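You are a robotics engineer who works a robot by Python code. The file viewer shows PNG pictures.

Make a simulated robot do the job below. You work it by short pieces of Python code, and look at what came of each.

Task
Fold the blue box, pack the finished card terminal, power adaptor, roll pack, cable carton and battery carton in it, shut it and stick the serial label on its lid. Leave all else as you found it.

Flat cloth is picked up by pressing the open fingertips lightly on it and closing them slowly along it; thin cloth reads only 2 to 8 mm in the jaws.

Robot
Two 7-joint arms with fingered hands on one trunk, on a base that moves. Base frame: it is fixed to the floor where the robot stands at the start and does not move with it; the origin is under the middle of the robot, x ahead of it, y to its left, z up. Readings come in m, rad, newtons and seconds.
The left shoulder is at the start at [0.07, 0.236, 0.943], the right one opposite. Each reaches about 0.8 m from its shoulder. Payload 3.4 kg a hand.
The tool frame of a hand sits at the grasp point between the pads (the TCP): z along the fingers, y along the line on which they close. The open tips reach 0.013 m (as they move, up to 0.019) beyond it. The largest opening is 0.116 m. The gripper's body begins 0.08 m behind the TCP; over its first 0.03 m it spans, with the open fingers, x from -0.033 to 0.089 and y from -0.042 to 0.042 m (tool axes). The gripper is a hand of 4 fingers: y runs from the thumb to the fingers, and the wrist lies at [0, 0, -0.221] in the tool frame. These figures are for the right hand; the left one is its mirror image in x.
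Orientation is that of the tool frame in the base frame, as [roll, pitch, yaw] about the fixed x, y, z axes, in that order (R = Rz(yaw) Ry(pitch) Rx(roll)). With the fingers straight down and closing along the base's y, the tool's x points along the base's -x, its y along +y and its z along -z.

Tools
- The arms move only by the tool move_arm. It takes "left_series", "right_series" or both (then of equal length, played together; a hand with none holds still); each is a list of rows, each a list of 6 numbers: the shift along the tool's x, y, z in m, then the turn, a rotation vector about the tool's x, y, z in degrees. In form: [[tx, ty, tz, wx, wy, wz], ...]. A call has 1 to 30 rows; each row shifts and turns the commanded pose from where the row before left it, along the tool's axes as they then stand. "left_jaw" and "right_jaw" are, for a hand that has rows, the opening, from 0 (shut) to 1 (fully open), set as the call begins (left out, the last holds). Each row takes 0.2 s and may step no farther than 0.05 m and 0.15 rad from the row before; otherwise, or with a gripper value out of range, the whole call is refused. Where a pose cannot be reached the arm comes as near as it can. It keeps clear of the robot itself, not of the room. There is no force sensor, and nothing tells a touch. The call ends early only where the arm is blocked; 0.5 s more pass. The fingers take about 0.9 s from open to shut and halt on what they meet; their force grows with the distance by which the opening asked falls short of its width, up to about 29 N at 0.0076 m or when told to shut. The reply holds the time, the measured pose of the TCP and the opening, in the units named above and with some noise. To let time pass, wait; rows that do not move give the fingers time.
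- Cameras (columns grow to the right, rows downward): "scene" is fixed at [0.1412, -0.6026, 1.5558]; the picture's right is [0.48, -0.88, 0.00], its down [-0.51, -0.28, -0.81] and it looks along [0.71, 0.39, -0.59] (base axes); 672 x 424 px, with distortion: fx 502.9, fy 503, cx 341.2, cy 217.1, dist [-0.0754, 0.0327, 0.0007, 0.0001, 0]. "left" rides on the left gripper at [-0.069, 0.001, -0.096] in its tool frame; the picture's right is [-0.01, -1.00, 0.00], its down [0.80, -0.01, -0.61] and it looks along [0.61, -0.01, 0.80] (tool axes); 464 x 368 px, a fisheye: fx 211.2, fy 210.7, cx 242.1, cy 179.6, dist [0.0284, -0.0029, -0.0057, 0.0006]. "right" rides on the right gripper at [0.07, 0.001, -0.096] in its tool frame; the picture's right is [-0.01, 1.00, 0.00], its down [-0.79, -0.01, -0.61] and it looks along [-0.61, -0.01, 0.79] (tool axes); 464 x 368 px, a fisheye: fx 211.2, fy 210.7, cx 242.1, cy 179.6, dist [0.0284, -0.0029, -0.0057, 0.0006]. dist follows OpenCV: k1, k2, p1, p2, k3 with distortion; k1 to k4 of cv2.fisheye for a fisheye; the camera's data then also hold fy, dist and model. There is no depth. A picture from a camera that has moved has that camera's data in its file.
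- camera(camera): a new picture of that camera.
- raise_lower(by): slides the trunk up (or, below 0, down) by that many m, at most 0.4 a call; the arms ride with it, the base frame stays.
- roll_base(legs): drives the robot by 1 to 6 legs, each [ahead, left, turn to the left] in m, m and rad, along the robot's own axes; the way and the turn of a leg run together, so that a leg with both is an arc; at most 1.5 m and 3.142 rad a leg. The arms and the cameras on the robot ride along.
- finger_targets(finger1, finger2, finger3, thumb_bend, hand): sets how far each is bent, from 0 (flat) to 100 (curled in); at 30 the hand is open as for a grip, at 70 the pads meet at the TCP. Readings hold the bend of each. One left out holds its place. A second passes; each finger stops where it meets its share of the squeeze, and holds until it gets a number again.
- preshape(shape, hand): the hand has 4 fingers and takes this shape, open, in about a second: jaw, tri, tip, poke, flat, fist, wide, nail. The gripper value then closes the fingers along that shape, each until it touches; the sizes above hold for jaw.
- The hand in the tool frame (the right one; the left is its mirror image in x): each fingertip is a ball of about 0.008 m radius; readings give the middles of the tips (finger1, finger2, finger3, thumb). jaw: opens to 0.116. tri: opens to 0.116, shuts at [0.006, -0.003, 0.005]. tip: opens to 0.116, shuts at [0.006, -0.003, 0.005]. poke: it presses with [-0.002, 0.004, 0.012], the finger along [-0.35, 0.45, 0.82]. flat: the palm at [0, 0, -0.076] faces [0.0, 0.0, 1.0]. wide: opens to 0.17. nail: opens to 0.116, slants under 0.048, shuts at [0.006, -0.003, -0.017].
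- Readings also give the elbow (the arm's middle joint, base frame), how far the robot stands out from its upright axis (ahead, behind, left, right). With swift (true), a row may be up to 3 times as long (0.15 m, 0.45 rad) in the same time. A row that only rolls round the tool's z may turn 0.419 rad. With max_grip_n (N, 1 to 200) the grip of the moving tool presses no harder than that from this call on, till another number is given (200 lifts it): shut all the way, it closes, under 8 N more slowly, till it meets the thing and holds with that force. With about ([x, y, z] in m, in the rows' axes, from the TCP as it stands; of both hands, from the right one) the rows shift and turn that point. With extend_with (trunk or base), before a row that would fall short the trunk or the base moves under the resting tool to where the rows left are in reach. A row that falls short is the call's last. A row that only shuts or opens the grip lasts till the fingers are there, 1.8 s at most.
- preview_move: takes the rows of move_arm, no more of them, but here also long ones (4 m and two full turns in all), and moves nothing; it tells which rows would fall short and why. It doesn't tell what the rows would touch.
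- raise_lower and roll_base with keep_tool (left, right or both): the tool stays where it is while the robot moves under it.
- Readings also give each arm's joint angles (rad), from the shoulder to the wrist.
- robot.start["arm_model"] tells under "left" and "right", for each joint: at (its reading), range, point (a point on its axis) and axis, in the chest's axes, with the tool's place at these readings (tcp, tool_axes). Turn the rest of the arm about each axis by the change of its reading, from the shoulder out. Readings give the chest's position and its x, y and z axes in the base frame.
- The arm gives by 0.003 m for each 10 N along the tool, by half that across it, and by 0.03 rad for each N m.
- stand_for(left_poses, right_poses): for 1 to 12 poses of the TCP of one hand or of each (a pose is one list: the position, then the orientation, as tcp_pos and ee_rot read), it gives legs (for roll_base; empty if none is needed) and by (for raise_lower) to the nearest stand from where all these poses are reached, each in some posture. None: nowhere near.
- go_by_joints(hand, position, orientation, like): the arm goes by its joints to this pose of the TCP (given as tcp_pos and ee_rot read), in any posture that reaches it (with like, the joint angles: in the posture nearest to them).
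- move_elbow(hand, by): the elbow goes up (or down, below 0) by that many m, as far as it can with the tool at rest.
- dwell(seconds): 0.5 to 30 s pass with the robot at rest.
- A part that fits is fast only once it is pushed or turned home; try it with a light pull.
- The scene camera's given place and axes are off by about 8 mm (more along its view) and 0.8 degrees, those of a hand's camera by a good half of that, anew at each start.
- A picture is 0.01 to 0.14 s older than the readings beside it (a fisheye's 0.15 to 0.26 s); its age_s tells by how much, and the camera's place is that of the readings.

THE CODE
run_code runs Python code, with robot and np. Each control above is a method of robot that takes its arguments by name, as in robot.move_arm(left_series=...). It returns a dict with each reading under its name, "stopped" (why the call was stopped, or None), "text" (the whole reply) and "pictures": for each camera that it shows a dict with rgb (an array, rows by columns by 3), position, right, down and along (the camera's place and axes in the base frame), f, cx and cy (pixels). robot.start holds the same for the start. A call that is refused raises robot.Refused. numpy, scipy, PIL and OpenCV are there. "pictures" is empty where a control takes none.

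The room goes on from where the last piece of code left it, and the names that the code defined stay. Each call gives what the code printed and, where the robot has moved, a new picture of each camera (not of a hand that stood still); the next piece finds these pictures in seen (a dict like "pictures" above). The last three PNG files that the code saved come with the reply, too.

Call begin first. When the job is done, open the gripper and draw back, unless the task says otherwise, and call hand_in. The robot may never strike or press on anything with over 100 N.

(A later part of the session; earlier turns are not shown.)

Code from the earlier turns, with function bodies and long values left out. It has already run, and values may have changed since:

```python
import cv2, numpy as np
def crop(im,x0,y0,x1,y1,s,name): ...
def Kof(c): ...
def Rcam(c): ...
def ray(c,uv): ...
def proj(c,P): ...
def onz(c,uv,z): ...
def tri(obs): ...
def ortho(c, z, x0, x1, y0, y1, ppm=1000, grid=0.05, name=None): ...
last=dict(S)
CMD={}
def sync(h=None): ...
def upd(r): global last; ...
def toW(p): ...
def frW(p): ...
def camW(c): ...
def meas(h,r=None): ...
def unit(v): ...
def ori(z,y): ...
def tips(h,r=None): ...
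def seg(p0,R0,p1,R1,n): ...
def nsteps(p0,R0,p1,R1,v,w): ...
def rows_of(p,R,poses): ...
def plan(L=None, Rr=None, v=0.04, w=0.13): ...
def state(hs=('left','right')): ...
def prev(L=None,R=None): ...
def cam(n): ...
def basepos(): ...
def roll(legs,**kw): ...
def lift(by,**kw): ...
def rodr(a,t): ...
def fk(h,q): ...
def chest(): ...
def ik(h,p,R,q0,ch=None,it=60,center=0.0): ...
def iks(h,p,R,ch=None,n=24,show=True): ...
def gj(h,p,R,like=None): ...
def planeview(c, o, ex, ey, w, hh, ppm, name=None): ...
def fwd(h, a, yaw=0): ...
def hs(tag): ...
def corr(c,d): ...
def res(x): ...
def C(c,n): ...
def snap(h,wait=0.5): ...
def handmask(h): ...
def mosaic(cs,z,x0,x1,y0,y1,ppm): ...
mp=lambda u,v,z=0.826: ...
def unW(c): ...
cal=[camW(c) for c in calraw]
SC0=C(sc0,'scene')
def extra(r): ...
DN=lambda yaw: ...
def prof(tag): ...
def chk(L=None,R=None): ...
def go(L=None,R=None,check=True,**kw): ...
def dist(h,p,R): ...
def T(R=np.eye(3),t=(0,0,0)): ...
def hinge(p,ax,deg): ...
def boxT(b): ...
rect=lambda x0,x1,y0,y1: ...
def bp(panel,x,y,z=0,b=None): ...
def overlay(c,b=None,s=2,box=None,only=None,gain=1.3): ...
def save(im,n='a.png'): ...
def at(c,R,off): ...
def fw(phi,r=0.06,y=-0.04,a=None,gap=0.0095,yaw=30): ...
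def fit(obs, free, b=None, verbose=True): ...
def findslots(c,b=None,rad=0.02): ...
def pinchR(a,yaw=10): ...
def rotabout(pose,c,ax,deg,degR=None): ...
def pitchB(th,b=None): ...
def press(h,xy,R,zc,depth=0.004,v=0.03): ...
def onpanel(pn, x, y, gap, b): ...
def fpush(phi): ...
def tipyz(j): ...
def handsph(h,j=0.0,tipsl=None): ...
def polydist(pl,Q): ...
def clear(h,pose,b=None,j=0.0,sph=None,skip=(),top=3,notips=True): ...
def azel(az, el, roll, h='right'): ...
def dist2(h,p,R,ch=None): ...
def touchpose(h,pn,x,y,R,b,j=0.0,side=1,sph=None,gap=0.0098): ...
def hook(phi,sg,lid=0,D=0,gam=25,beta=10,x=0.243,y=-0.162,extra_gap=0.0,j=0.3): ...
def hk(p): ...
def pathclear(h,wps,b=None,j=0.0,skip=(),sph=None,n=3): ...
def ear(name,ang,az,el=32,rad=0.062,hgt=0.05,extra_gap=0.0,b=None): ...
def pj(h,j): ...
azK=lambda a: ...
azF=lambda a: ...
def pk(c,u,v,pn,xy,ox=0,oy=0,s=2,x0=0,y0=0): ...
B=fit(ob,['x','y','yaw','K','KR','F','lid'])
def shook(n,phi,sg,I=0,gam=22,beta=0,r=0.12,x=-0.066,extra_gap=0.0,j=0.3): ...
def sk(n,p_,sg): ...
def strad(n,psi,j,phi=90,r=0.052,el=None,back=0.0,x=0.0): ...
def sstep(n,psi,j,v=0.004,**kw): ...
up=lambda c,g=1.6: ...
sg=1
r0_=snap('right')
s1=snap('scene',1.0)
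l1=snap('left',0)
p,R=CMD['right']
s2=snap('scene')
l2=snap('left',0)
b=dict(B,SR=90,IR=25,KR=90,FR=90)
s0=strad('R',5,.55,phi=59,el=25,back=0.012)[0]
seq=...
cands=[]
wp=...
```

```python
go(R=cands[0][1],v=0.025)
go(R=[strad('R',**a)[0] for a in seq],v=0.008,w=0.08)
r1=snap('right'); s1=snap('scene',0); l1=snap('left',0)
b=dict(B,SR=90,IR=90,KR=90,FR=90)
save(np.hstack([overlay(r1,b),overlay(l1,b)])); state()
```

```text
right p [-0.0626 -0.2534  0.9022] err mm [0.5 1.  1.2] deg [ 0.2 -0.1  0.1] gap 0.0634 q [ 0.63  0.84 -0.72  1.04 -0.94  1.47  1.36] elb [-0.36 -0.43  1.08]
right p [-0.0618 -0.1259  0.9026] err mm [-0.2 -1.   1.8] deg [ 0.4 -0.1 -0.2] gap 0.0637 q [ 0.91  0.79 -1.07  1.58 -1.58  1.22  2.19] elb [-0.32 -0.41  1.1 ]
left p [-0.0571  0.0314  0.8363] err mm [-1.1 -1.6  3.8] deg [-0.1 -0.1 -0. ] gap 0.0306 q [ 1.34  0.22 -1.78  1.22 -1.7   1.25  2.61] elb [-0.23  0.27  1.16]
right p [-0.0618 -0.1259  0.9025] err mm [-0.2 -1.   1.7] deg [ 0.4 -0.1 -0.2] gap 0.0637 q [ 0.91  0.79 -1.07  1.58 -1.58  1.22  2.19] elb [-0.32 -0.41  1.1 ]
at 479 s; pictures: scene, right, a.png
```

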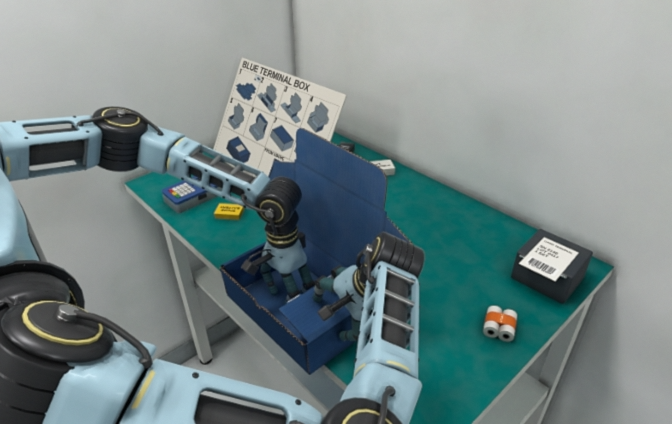

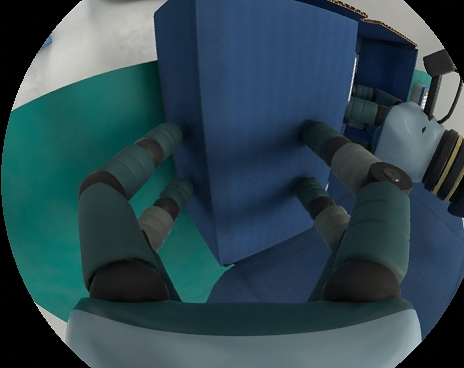

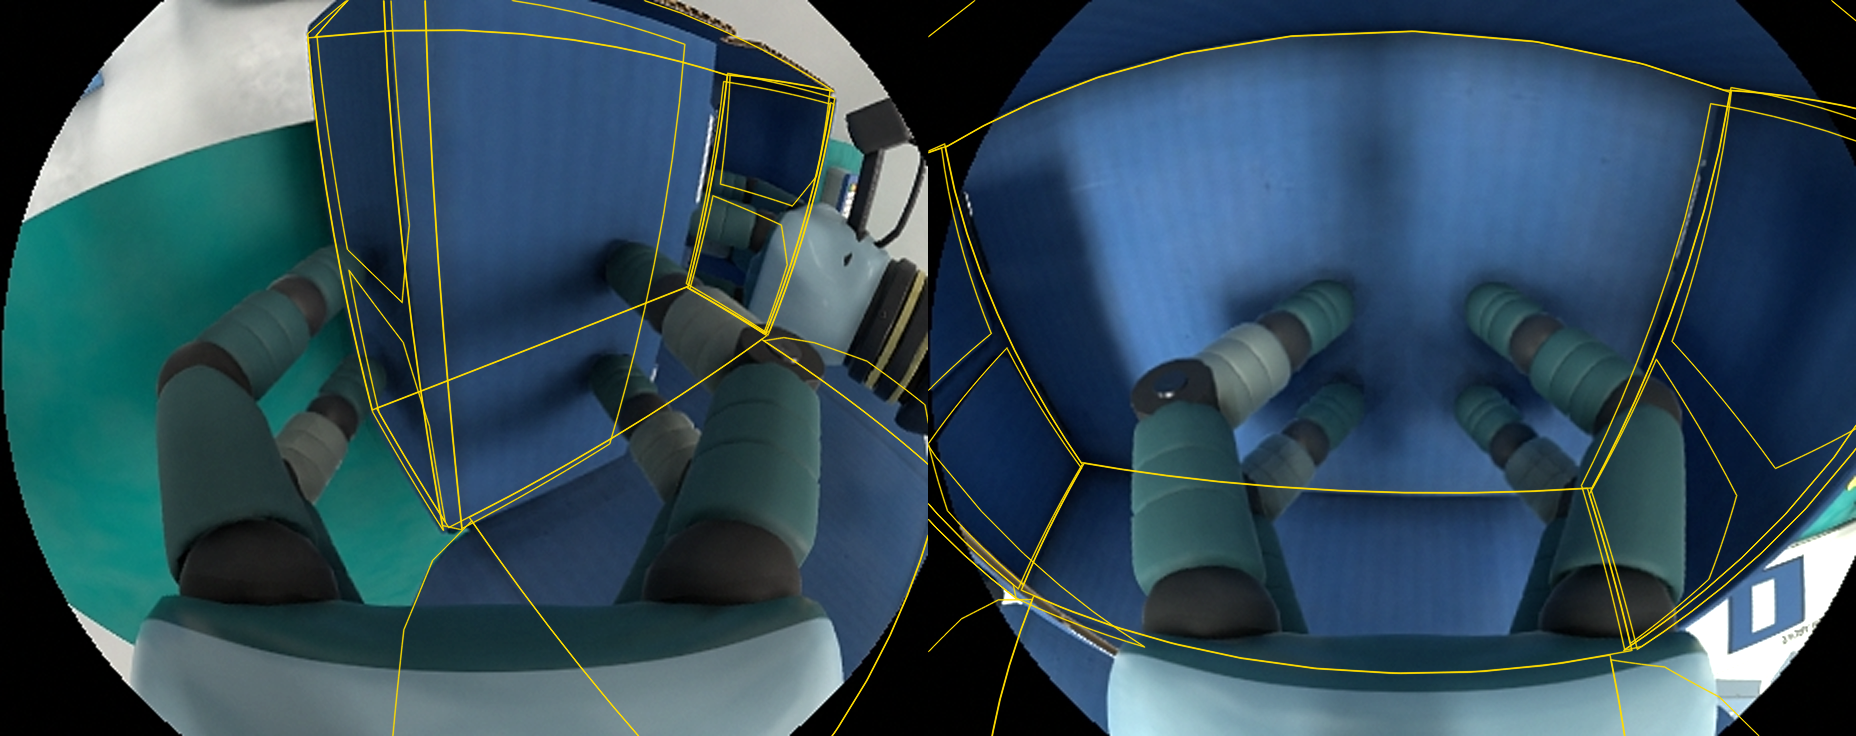

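```python
for psi,j in ((100,.55),(112,.52),(124,.46),(136,.40),(148,.34),(158,.28),(165,.23)): sstep('R',psi,j)
r1=snap('right'); state(['right'])
ps=strad('R',180,.115,el=86)[0]; pz=meas('right')[0][2]
q=ps[0].copy(); q[2]=pz+0.001; q[1]+=0.001
go(R=(q,ps[1]),v=0.002,w=0.04,rj=0.0,max_grip_n=18); upd(robot.dwell(seconds=1.0)); print(last['right_finger_gap'])
ims=[up(r1)[0:700,250:700]]
for f,dz in ((24,0.001),(200,0.002),(200,0.003)):
    go(R=(q+[0,0,dz],None),v=0.002,rj=0.0,max_grip_n=f); upd(robot.dwell(seconds=1.0)); print(f,last['right_fingertips'],last['right_finger_gap'])
    ims.append(up(snap('right',0))[0:700,250:700])
    if last['right_finger_gap']<0.018: break
save(np.hstack(ims))
```

```text
right p [-0.061  -0.1368  0.8594] err mm [ 0.8 -0.1  2.7] deg [ 0.1 -0.2 -0.2] gap 0.0261 q [ 1.02  0.64 -1.27  1.52 -1.9   1.39  2.41] elb [-0.29 -0.38  1.11]
right p [-0.0612 -0.1395  0.8589] err mm [ 0.6  2.2 -1.5] deg [ 0.7 -0.4 -0.3] gap 0.0247 q [ 1.05  0.61 -1.3   1.52 -1.95  1.44  2.45] elb [-0.28 -0.37  1.11]
0.0247
right p [-0.0601 -0.1437  0.8601] err mm [ 1.8 -1.9 -1.3] deg [ 0.2 -0.2 -0.3] gap 0.0212 q [ 1.05  0.61 -1.3   1.52 -1.95  1.45  2.45] elb [-0.28 -0.37  1.11]
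24 [[0.019, 0.0094, -0.0004], [-0.0192, 0.0089, 0.0001], [-0.0196, -0.0105, 0.0014], [0.0179, -0.0112, 0.0008]] 0.021
right p [-0.0609 -0.1416  0.8606] err mm [ 1.   0.1 -1.8] deg [ 0.3 -0.3 -0.2] gap 0.0206 q [ 1.05  0.62 -1.3   1.53 -1.95  1.45  2.45] elb [-0.28 -0.37  1.11]
200 [[0.0189, 0.0094, 0.0006], [-0.0191, 0.0089, 0.0008], [-0.0191, -0.0108, 0.0005], [0.0197, -0.0104, 0.0005]] 0.0206
right p [-0.0605 -0.1428  0.8621] err mm [ 1.4 -1.  -1.3] deg [ 0.2 -0.2 -0.4] gap 0.0202 q [ 1.05  0.61 -1.3   1.53 -1.94  1.45  2.45] elb [-0.28 -0.37  1.11]
200 [[0.0189, 0.0094, 0.0006], [-0.0191, 0.0089, 0.0008], [-0.0191, -0.0108, 0.0005], [0.0182, -0.0093, 0.0019]] 0.0202
at 495 s; pictures: scene, right, a.png
```

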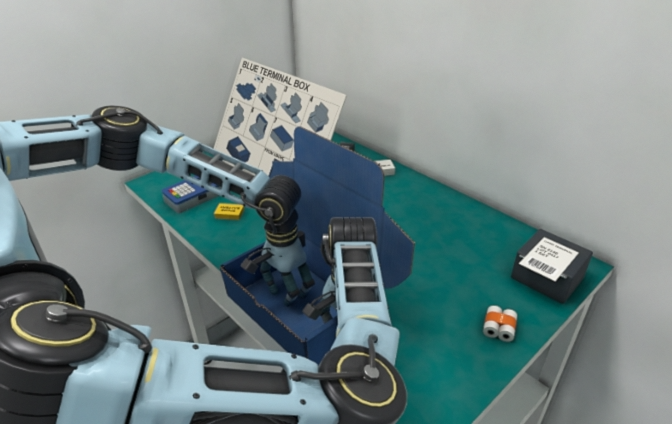

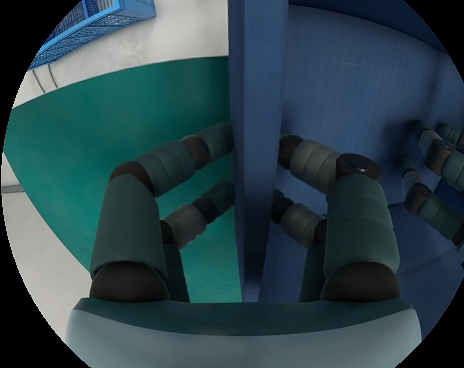

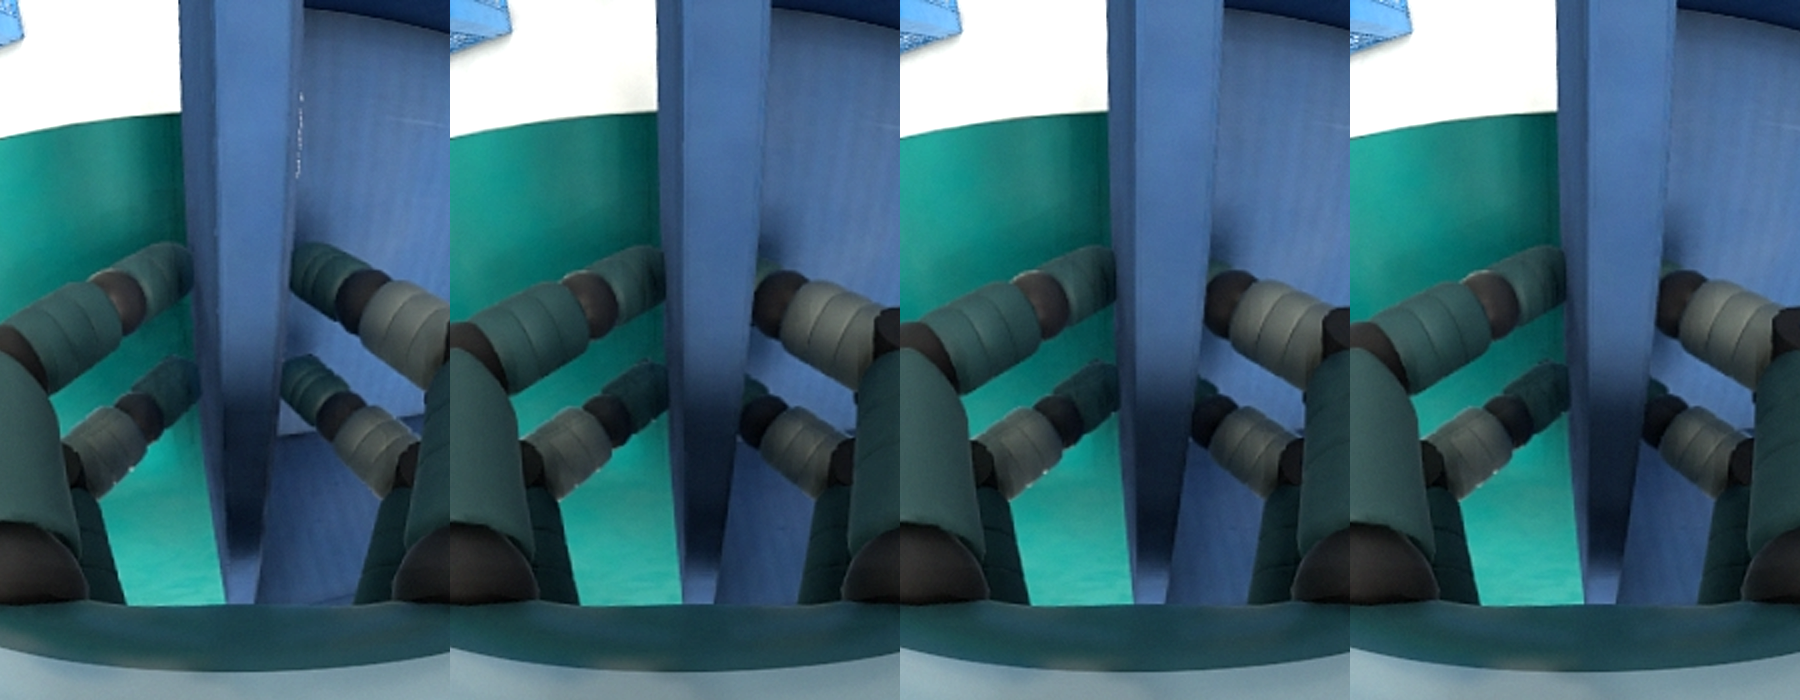

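```python
p,R=CMD['left']
go(L=[(p+[0,0,0.02],None),(np.array([-0.056,0.02,0.875]),ori([0,-0.35,-1],[0,-1,0]))],v=0.02)
l1=snap('left'); b=dict(B,SR=90,IR=180,KR=90,FR=90); M=boxT(b)['base']
save(np.hstack([up(l1,1.8),overlay(l1,b,gain=1.8)]))
save(np.clip(planeview(l1,bp('base',0.095,-0.16),-M[:3,0],M[:3,1],0.19,0.09,5000)*2.0,0,255).astype(np.uint8),'b.png')
```

```text
left p [-0.0574  0.0203  0.8775] err mm [-1.4  0.3  2.5] deg [0.2 0.1 0.4] gap 0.0298 q [ 1.31  0.44 -1.63  1.42 -1.58  1.09  2.51] elb [-0.24  0.33  1.15]
at 496 s; pictures: scene, left, a.png, b.png
```

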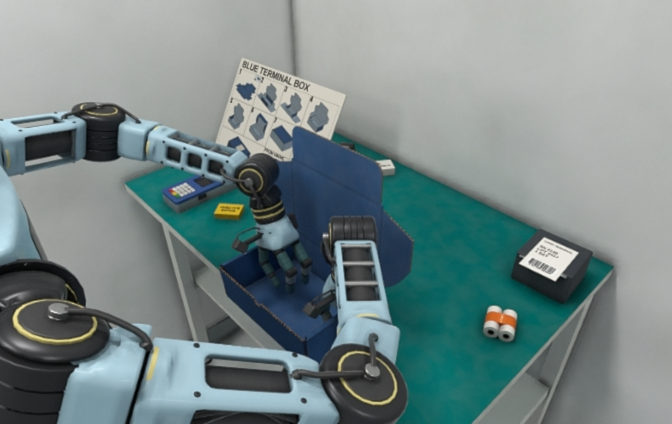

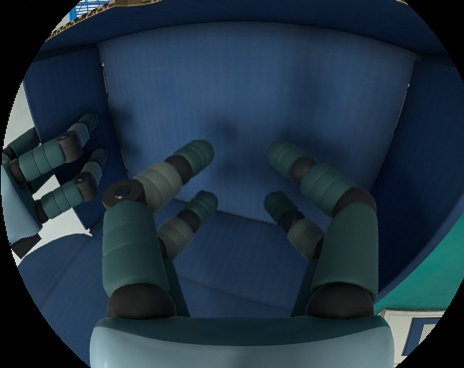

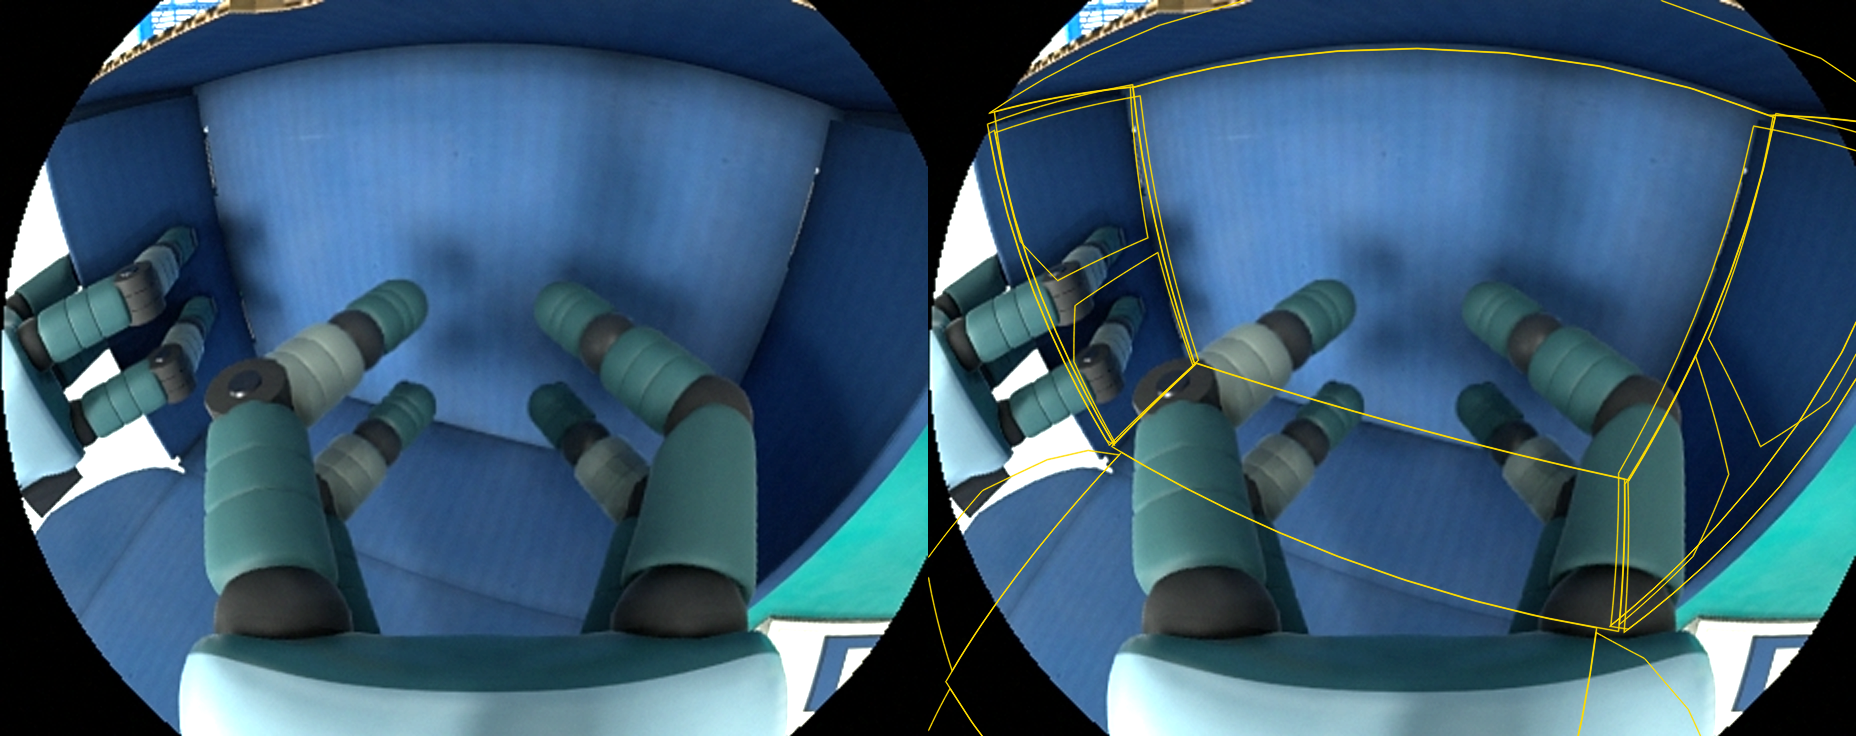

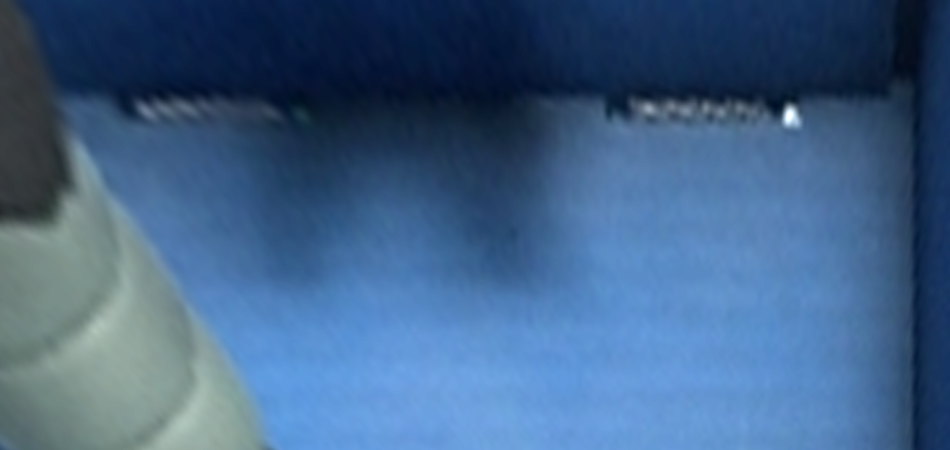

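```python
p,R=CMD['right']
for dz in (-0.004,-0.007):
    go(R=(p+[0,0,dz],R),v=0.002)
    if (meas('right')[0]-CMD['right'][0])[2]>0.002: break
go(R=(CMD['right'][0]+[0,0,0.002],R),v=0.002,rj=0.25); go(R=(None,None),rj=0.45,quiet=True)
go(R=(CMD['right'][0]+[0,0,0.07],None),v=0.02,quiet=True)
B.update(SR=90,IR=180,KR=90,FR=90)
go(R=(np.array([-0.07,-0.16,0.97]),azel(90,55,-45)),rj=1.0,v=0.03)
l1=snap('left',1.5); r1=snap('right',0); s1=snap('scene',0); M=boxT(B)['base']
save(np.hstack([up(l1,1.8),overlay(r1,B,gain=1.5)]))
save(np.vstack([np.clip(planeview(l1,bp('base',0.095,-0.16),-M[:3,0],M[:3,1],0.19,0.06,5000)*2.0,0,255).astype(np.uint8),np.clip(planeview(l1,bp('base',-0.095,0.16),M[:3,0],-M[:3,1],0.19,0.06,5000)*2.0,0,255).astype(np.uint8)]),'b.png')
```

```text
right p [-0.0604 -0.1403  0.8601] err mm [1.4 1.4 0.7] deg [ 0.2 -0.3 -0.2] gap 0.0202 q [ 1.05  0.61 -1.3   1.53 -1.95  1.45  2.45] elb [-0.28 -0.37  1.11]
right p [-0.062  -0.142   0.8585] err mm [-0.2 -0.2  2.1] deg [ 0.3 -0.4 -0.2] gap 0.0202 q [ 1.05  0.62 -1.3   1.53 -1.95  1.44  2.45] elb [-0.28 -0.37  1.11]
right p [-0.0628 -0.1428  0.8587] err mm [-1.  -1.   0.3] deg [ 0.3 -0.4 -0.2] gap 0.0258 q [ 1.05  0.62 -1.3   1.53 -1.95  1.45  2.45] elb [-0.28 -0.37  1.11]
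right p [-0.0687 -0.1611  0.9704] err mm [ 1.3 -1.1  0.4] deg [ 0.4 -0.2  0. ] gap 0.1158 q [ 0.91  0.92 -0.92  1.68 -1.44  1.34  2.94] elb [-0.33 -0.44  1.13]
at 505 s; pictures: scene, right, a.png, b.png
```

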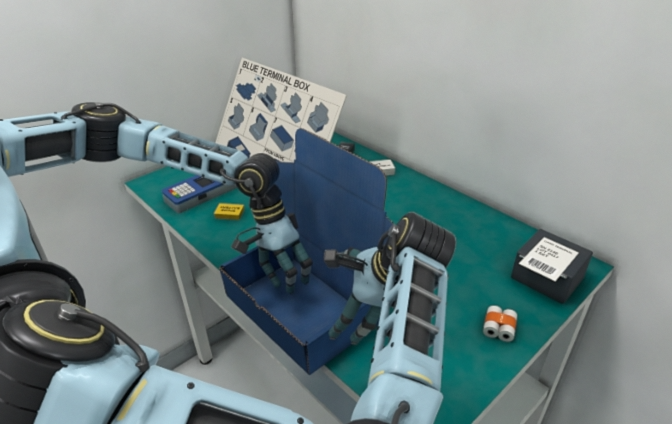

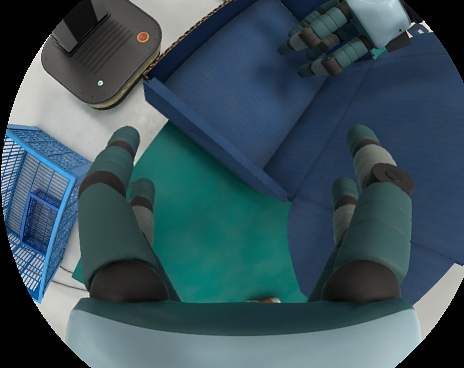

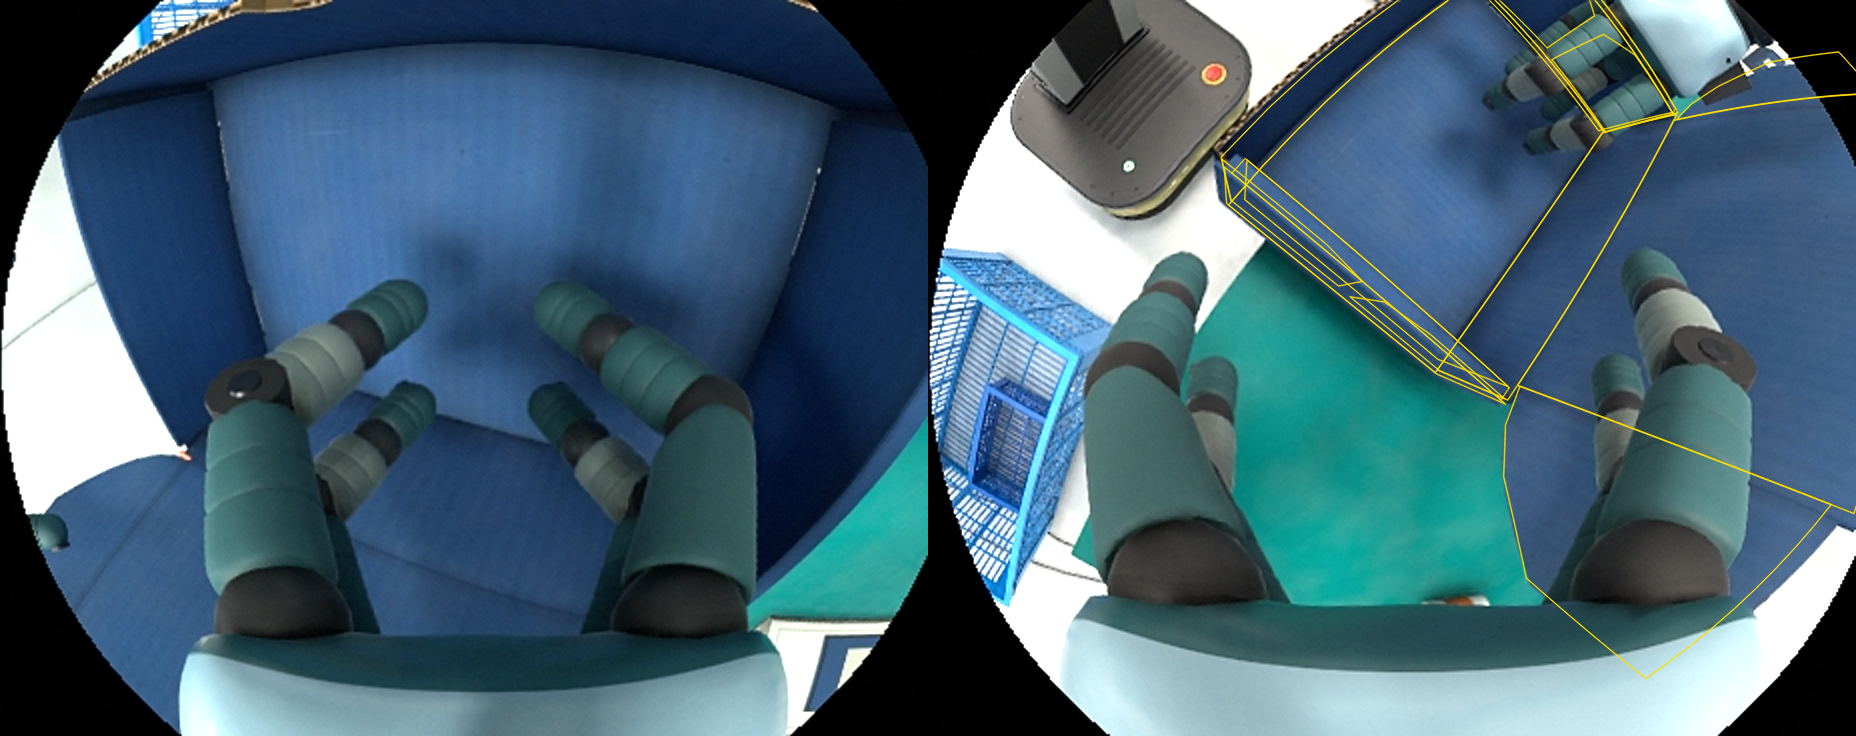

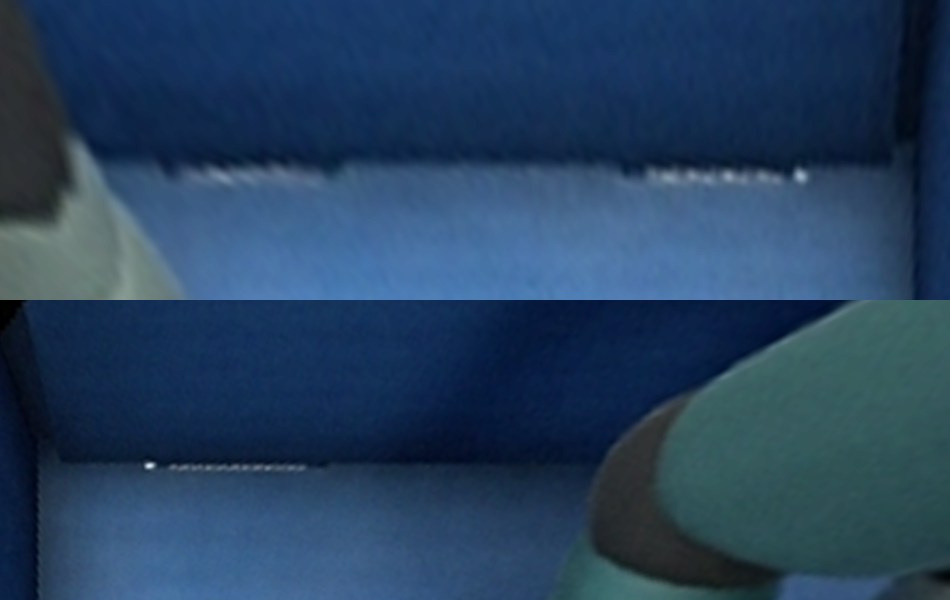

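```python
B.update(F=88,K=90,lid=0,y=-0.0125)
go(L=[(np.array([-0.06,0.03,0.96]),None),(np.array([-0.1,0.2,1.0]),None)],R=[(None,None),(np.array([-0.14,-0.28,1.0]),azel(70,55,-60))],v=0.03,lj=1.0)
roll([[-0.12,0,0]])
for h,s in (('left',1),('right',-1)):
    p=np.array([-0.2,0.27*s,1.02]); R=fwd(h,50)
    q,e,m,pts=ik(h,p,R,[0.4,0.4,-0.4,1.8,0.3,-1.3,1.9],center=0.3); print(q,e,m)
    r=gj(h,p,R,q); print(extra(r))
```

```text
left p [-0.1005  0.1994  1.0005] err mm [-0.5 -0.6  0.5] deg [-0.1  0.2  0.3] gap 0.1154 q [ 1.5   1.09 -1.52  1.86 -1.36  1.34  2.32] elb [-0.34  0.47  1.21]
right p [-0.1389 -0.2821  1.0001] err mm [ 1.1 -2.1  0.1] deg [ 0.2 -0.2  0.1] gap 0.1158 q [ 0.66  1.6  -0.8   2.05 -1.14  1.02  2.74] elb [-0.47 -0.51  1.22]
base (array([-0.6853,  0.003 ]), 0.0030000000000000027)
[ 0.1718  0.7918 -0.1254  2.3518  0.5828 -1.5898  2.1674] 9.865611318085046e-05 0.16142891785359303
left p [-0.1997  0.2699  1.0207] err mm [ 0.3 -0.1  0.7] deg [-0.   0.  -0.1] gap 0.1154 q [ 0.18  0.85 -0.14  2.36  0.62 -1.56  2.21] elb [-0.56  0.44  1.04]
[]
[ 0.1815  0.8007 -0.1309  2.3617  0.5861 -1.6011  2.1849] 4.693120587838911e-07 0.1515308009894909
right p [-0.2019 -0.2701  1.02  ] err mm [-1.9 -0.1  0. ] deg [-0.2 -0.1  0.1] gap 0.1159 q [ 0.18  0.83 -0.13  2.37  0.6  -1.58  2.21] elb [-0.55 -0.44  1.04]
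[]
at 515 s; pictures: scene, right, left
```

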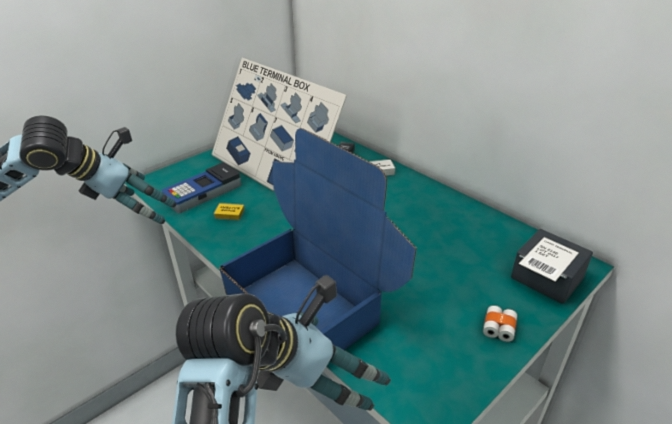

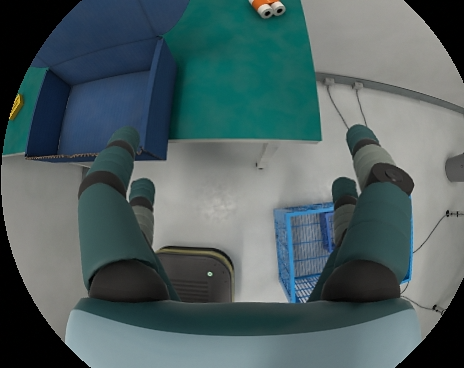

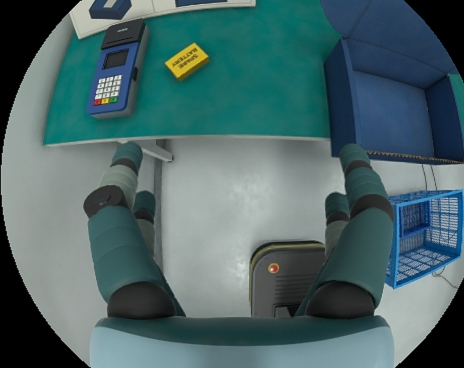

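```python
go(L=(np.array([-0.3,0.25,0.76]),fwd('left',15)),v=0.04); lu1=snap('left')
go(L=(np.array([-0.3,0.42,0.74]),fwd('left',10,-15)),v=0.04); lu2=snap('left')
go(L=[(np.array([-0.25,0.40,0.93]),fwd('left',35)),(np.array([-0.08,0.40,0.96]),fwd('left',50))]); lt1=snap('left')
go(L=(np.array([0.0,0.50,0.96]),fwd('left',45))); lt2=snap('left')
go(L=(np.array([0.0,0.36,0.93]),fwd('left',42))); lt3=snap('left')
save(np.vstack([np.hstack([up(lu1,1.1),up(lu2,1.1)]),np.hstack([up(lt2,1.3),up(lt3,1.3)])])); save(up(lt1,1.3),'b.png')
```

```text
left p [-0.3     0.2484  0.7594] err mm [ 0.  -1.6 -0.6] deg [0.1 0.1 0.2] gap 0.1154 q [-0.67 -0.07  0.1   1.74 -0.44  0.28  1.97] elb [-0.76  0.22  0.99]
left p [-0.3008  0.4221  0.7398] err mm [-0.8  2.1 -0.2] deg [ 0.   0.1 -0.1] gap 0.1154 q [-0.46  0.49  0.18  1.16 -0.36  0.83  2.31] elb [-0.7   0.37  1.  ]
left p [-0.0802  0.4002  0.9607] err mm [-0.2  0.2  0.7] deg [0.  0.1 0.1] gap 0.1154 q [-0.88  2.19  0.32  1.66  1.28 -0.32  2.49] elb [-0.47  0.45  1.31]
Traceback (most recent call last):
  File "code84", line 5, in <module>
    go(L=(np.array([0.0,0.50,0.96]),fwd('left',45))); lt2=snap('left')
    ~~^^^^^^^^^^^^^^^^^^^^^^^^^^^^^^^^^^^^^^^^^^^^^^
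  File "code24", line 13, in go
    if b: raise RuntimeError('preview: '+' | '.join(b))
          ^^^^^^^^^^^^^^^^^^^^^^^^^^^^^^^^^^^^^^^^^^^^^
RuntimeError: preview: left hand would fall short: row 4 (row 4: joint 1, 5 at its end (1 is at the shoulder); short by 0.02 m and 0.017 rad; another posture of the arm reaches the last pose; with extend_with the robot looks for a place from which the rows are in reach)
at 523 s; pictures: scene, left
```

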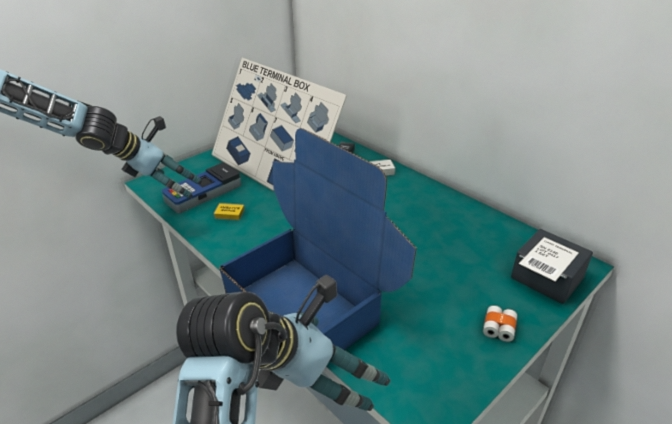

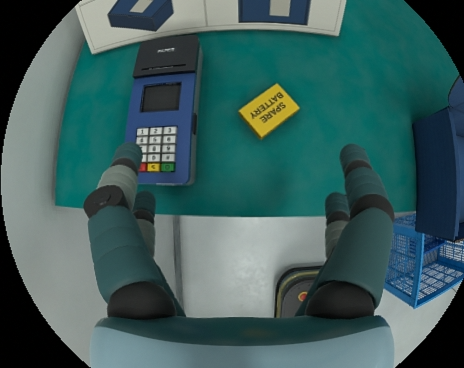

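```python
save(np.hstack([up(lu1,1.1),up(lu2,1.1)])); save(up(lt1,1.3),'b.png')
def repost(h,p,R,seed=(0.4,0.4,-0.4,1.8,0.3,-1.3,1.9)):
    q,e,m,pts=ik(h,p,R,list(seed),center=0.3); print('want',q.round(2),round(e,4),round(m,2))
    r=gj(h,np.array(p,float),R,q); 
    if extra(r): print(extra(r))
go(L=(np.array([-0.15,0.36,1.03]),None))
repost('left',[-0.15,0.33,1.03],fwd('left',50))
```

```text
left p [-0.1507  0.3594  1.0302] err mm [-0.7 -0.6  0.2] deg [ 0.1 -0.3 -0. ] gap 0.1154 q [-0.36  2.01  0.1   2.08  1.17 -0.61  2.56] elb [-0.55  0.48  1.32]
want [ 0.3   0.94 -0.12  2.1   0.77 -1.43  2.06] 0.0 0.41
left p [-0.1506  0.3306  1.0287] err mm [-0.6  0.6 -1.3] deg [-0.1 -0.1  0.2] gap 0.1154 q [ 0.28  0.92 -0.09  2.12  0.76 -1.45  2.05] elb [-0.54  0.45  1.07]
at 526 s; pictures: scene, left, a.png, b.png
```

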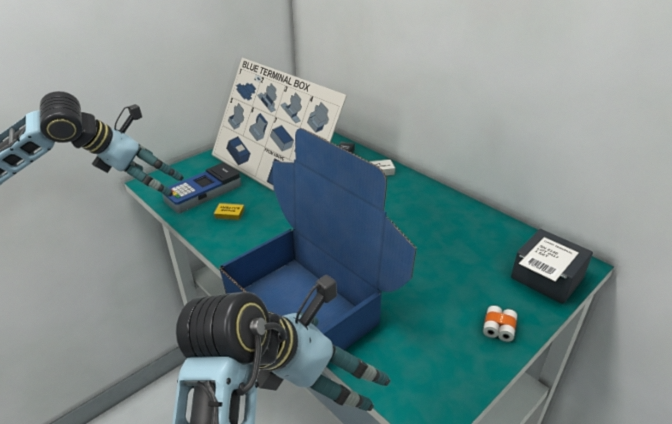

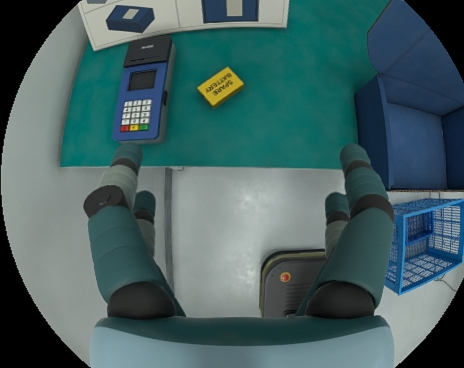

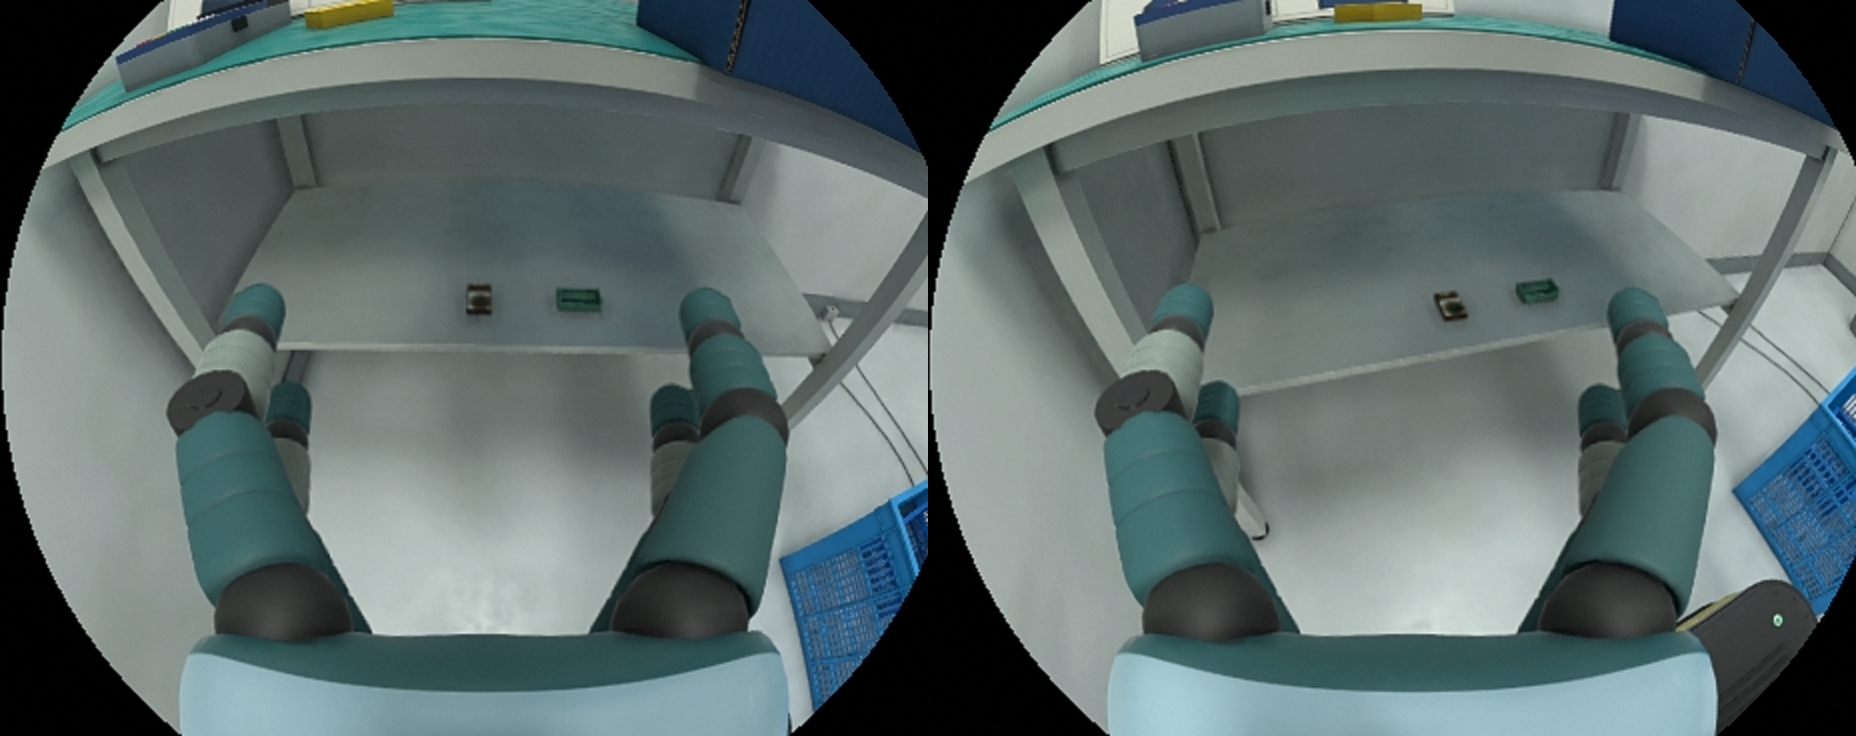

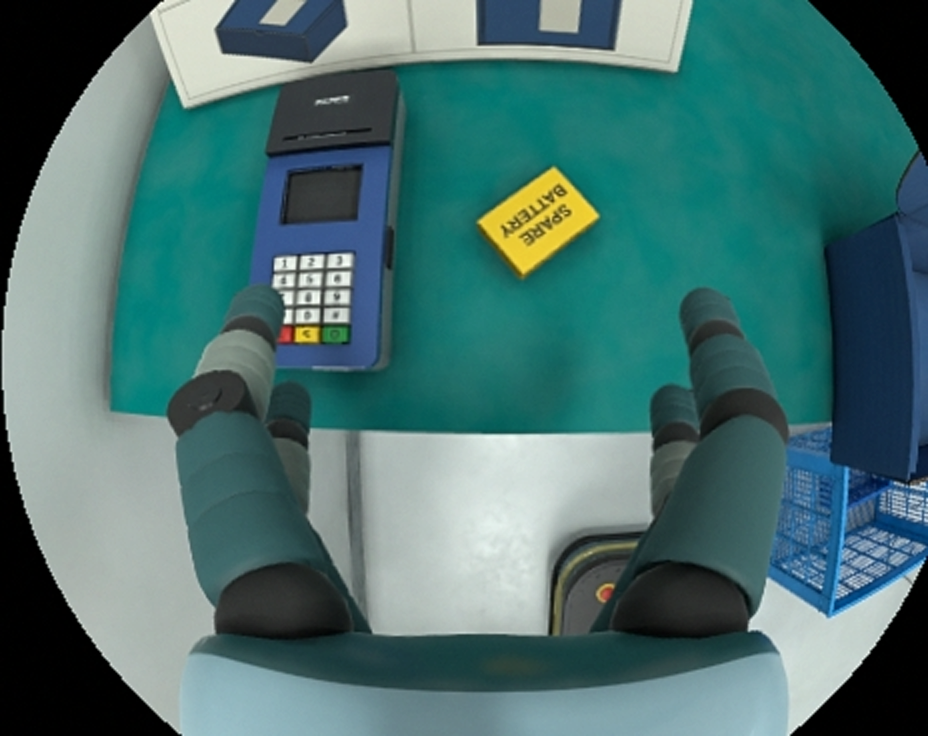

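```python
u2=lambda u,v,ox=0,oy=0,s=2:np.array([(u-ox+.5)/s-.5,(v-oy+.5)/s-.5])
for a,b in (((479,300),(1450,305)),((578,300),(1537,291)),((826,356),(1735,303)),((744,203),(1620,191))):
    print(tri([(lu1,u2(*a)),(lu2,u2(*b,928))]))
print('wall skirting',onz(lt1,[u2(360,450),u2(367,600)],0.0))
print('leg foot',onz(lu2,[u2(1258,532,928)],0.0))
print('base front',onz(lt1,[u2(600,535),u2(552,600)],0.15),basepos())
lt0=C(seen['left'],'left')
ims=[ortho(lt1,z,-0.12,0.16,0.30,0.60,2200,0.05) for z in (0.822,0.865)]+[ortho(SC0 if False else sc_,z,-0.12,0.16,0.30,0.60,2200,0.05) for sc_ in [snap('scene',0)] for z in (0.822,0.865)]
save(np.vstack([np.hstack(ims[:2]),np.hstack(ims[2:])]))
```

```text
(array([0.0886, 0.2529, 0.4161]), array([0.0009, 0.0009]))
(array([0.0874, 0.1025, 0.4205]), array([0.0002, 0.0002]))
(array([ 0.0186, -0.3934,  0.3788]), array([0.0021, 0.0021]))
(array([ 0.5629, -0.4649,  0.3668]), array([0.0039, 0.0039]))
wall skirting [[-0.268   0.7173  0.    ]
 [-0.711   0.7178  0.    ]]
leg foot [[-0.0284  0.6708  0.    ]]
base front [[-0.4434  0.1192  0.15  ]
 [-0.6114  0.226   0.15  ]] (array([-0.6853,  0.0029]), 0.0030000000000000027)
at 526 s; pictures: a.png
```

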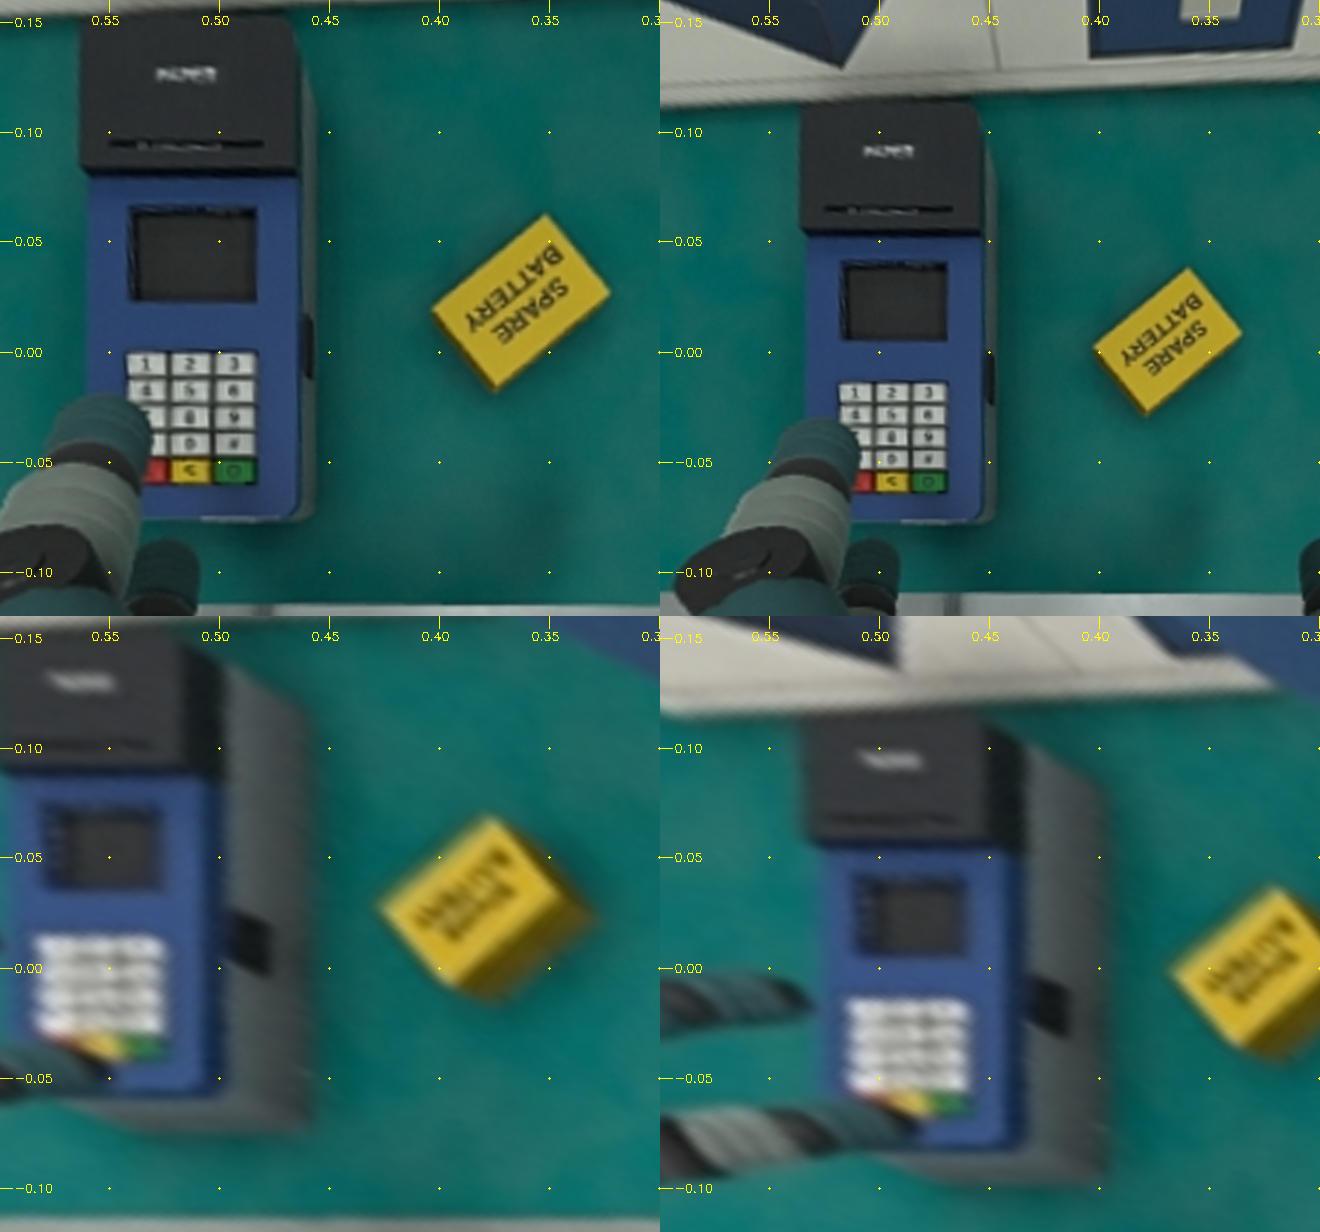

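```python
a=[ortho(SC0,z,0.28,0.58,0.12,0.5,2000,0.05) for z in (0.821,0.85)]
b_=[ortho(cal[4],z,0.28,0.58,0.12,0.5,2000,0.05) for z in (0.821,0.85)]
save(np.clip(np.vstack([np.hstack(a),np.hstack(b_)])*1.3,0,255).astype(np.uint8))
a=[ortho(SC0,z,0.1,0.26,-0.4,-0.24,3000,0.02) for z in (0.821,0.838,0.855)]
b_=[ortho(cal[7],z,0.1,0.26,-0.4,-0.24,3000,0.02) for z in (0.821,0.838,0.855)]
save(np.vstack([np.hstack(a),np.hstack(b_)]),'b.png')
print('crate',onz(lt0,[[391,203],[462,197],[399,292]],0.3), onz(lt0,[[399,292]],0.0))
```

```text
crate [[-0.2142 -0.3996  0.3   ]
 [-0.2056 -1.095   0.3   ]
 [-0.7093 -0.5337  0.3   ]] [[-0.9052 -0.8386  0.    ]]
at 526 s; pictures: a.png, b.png
```

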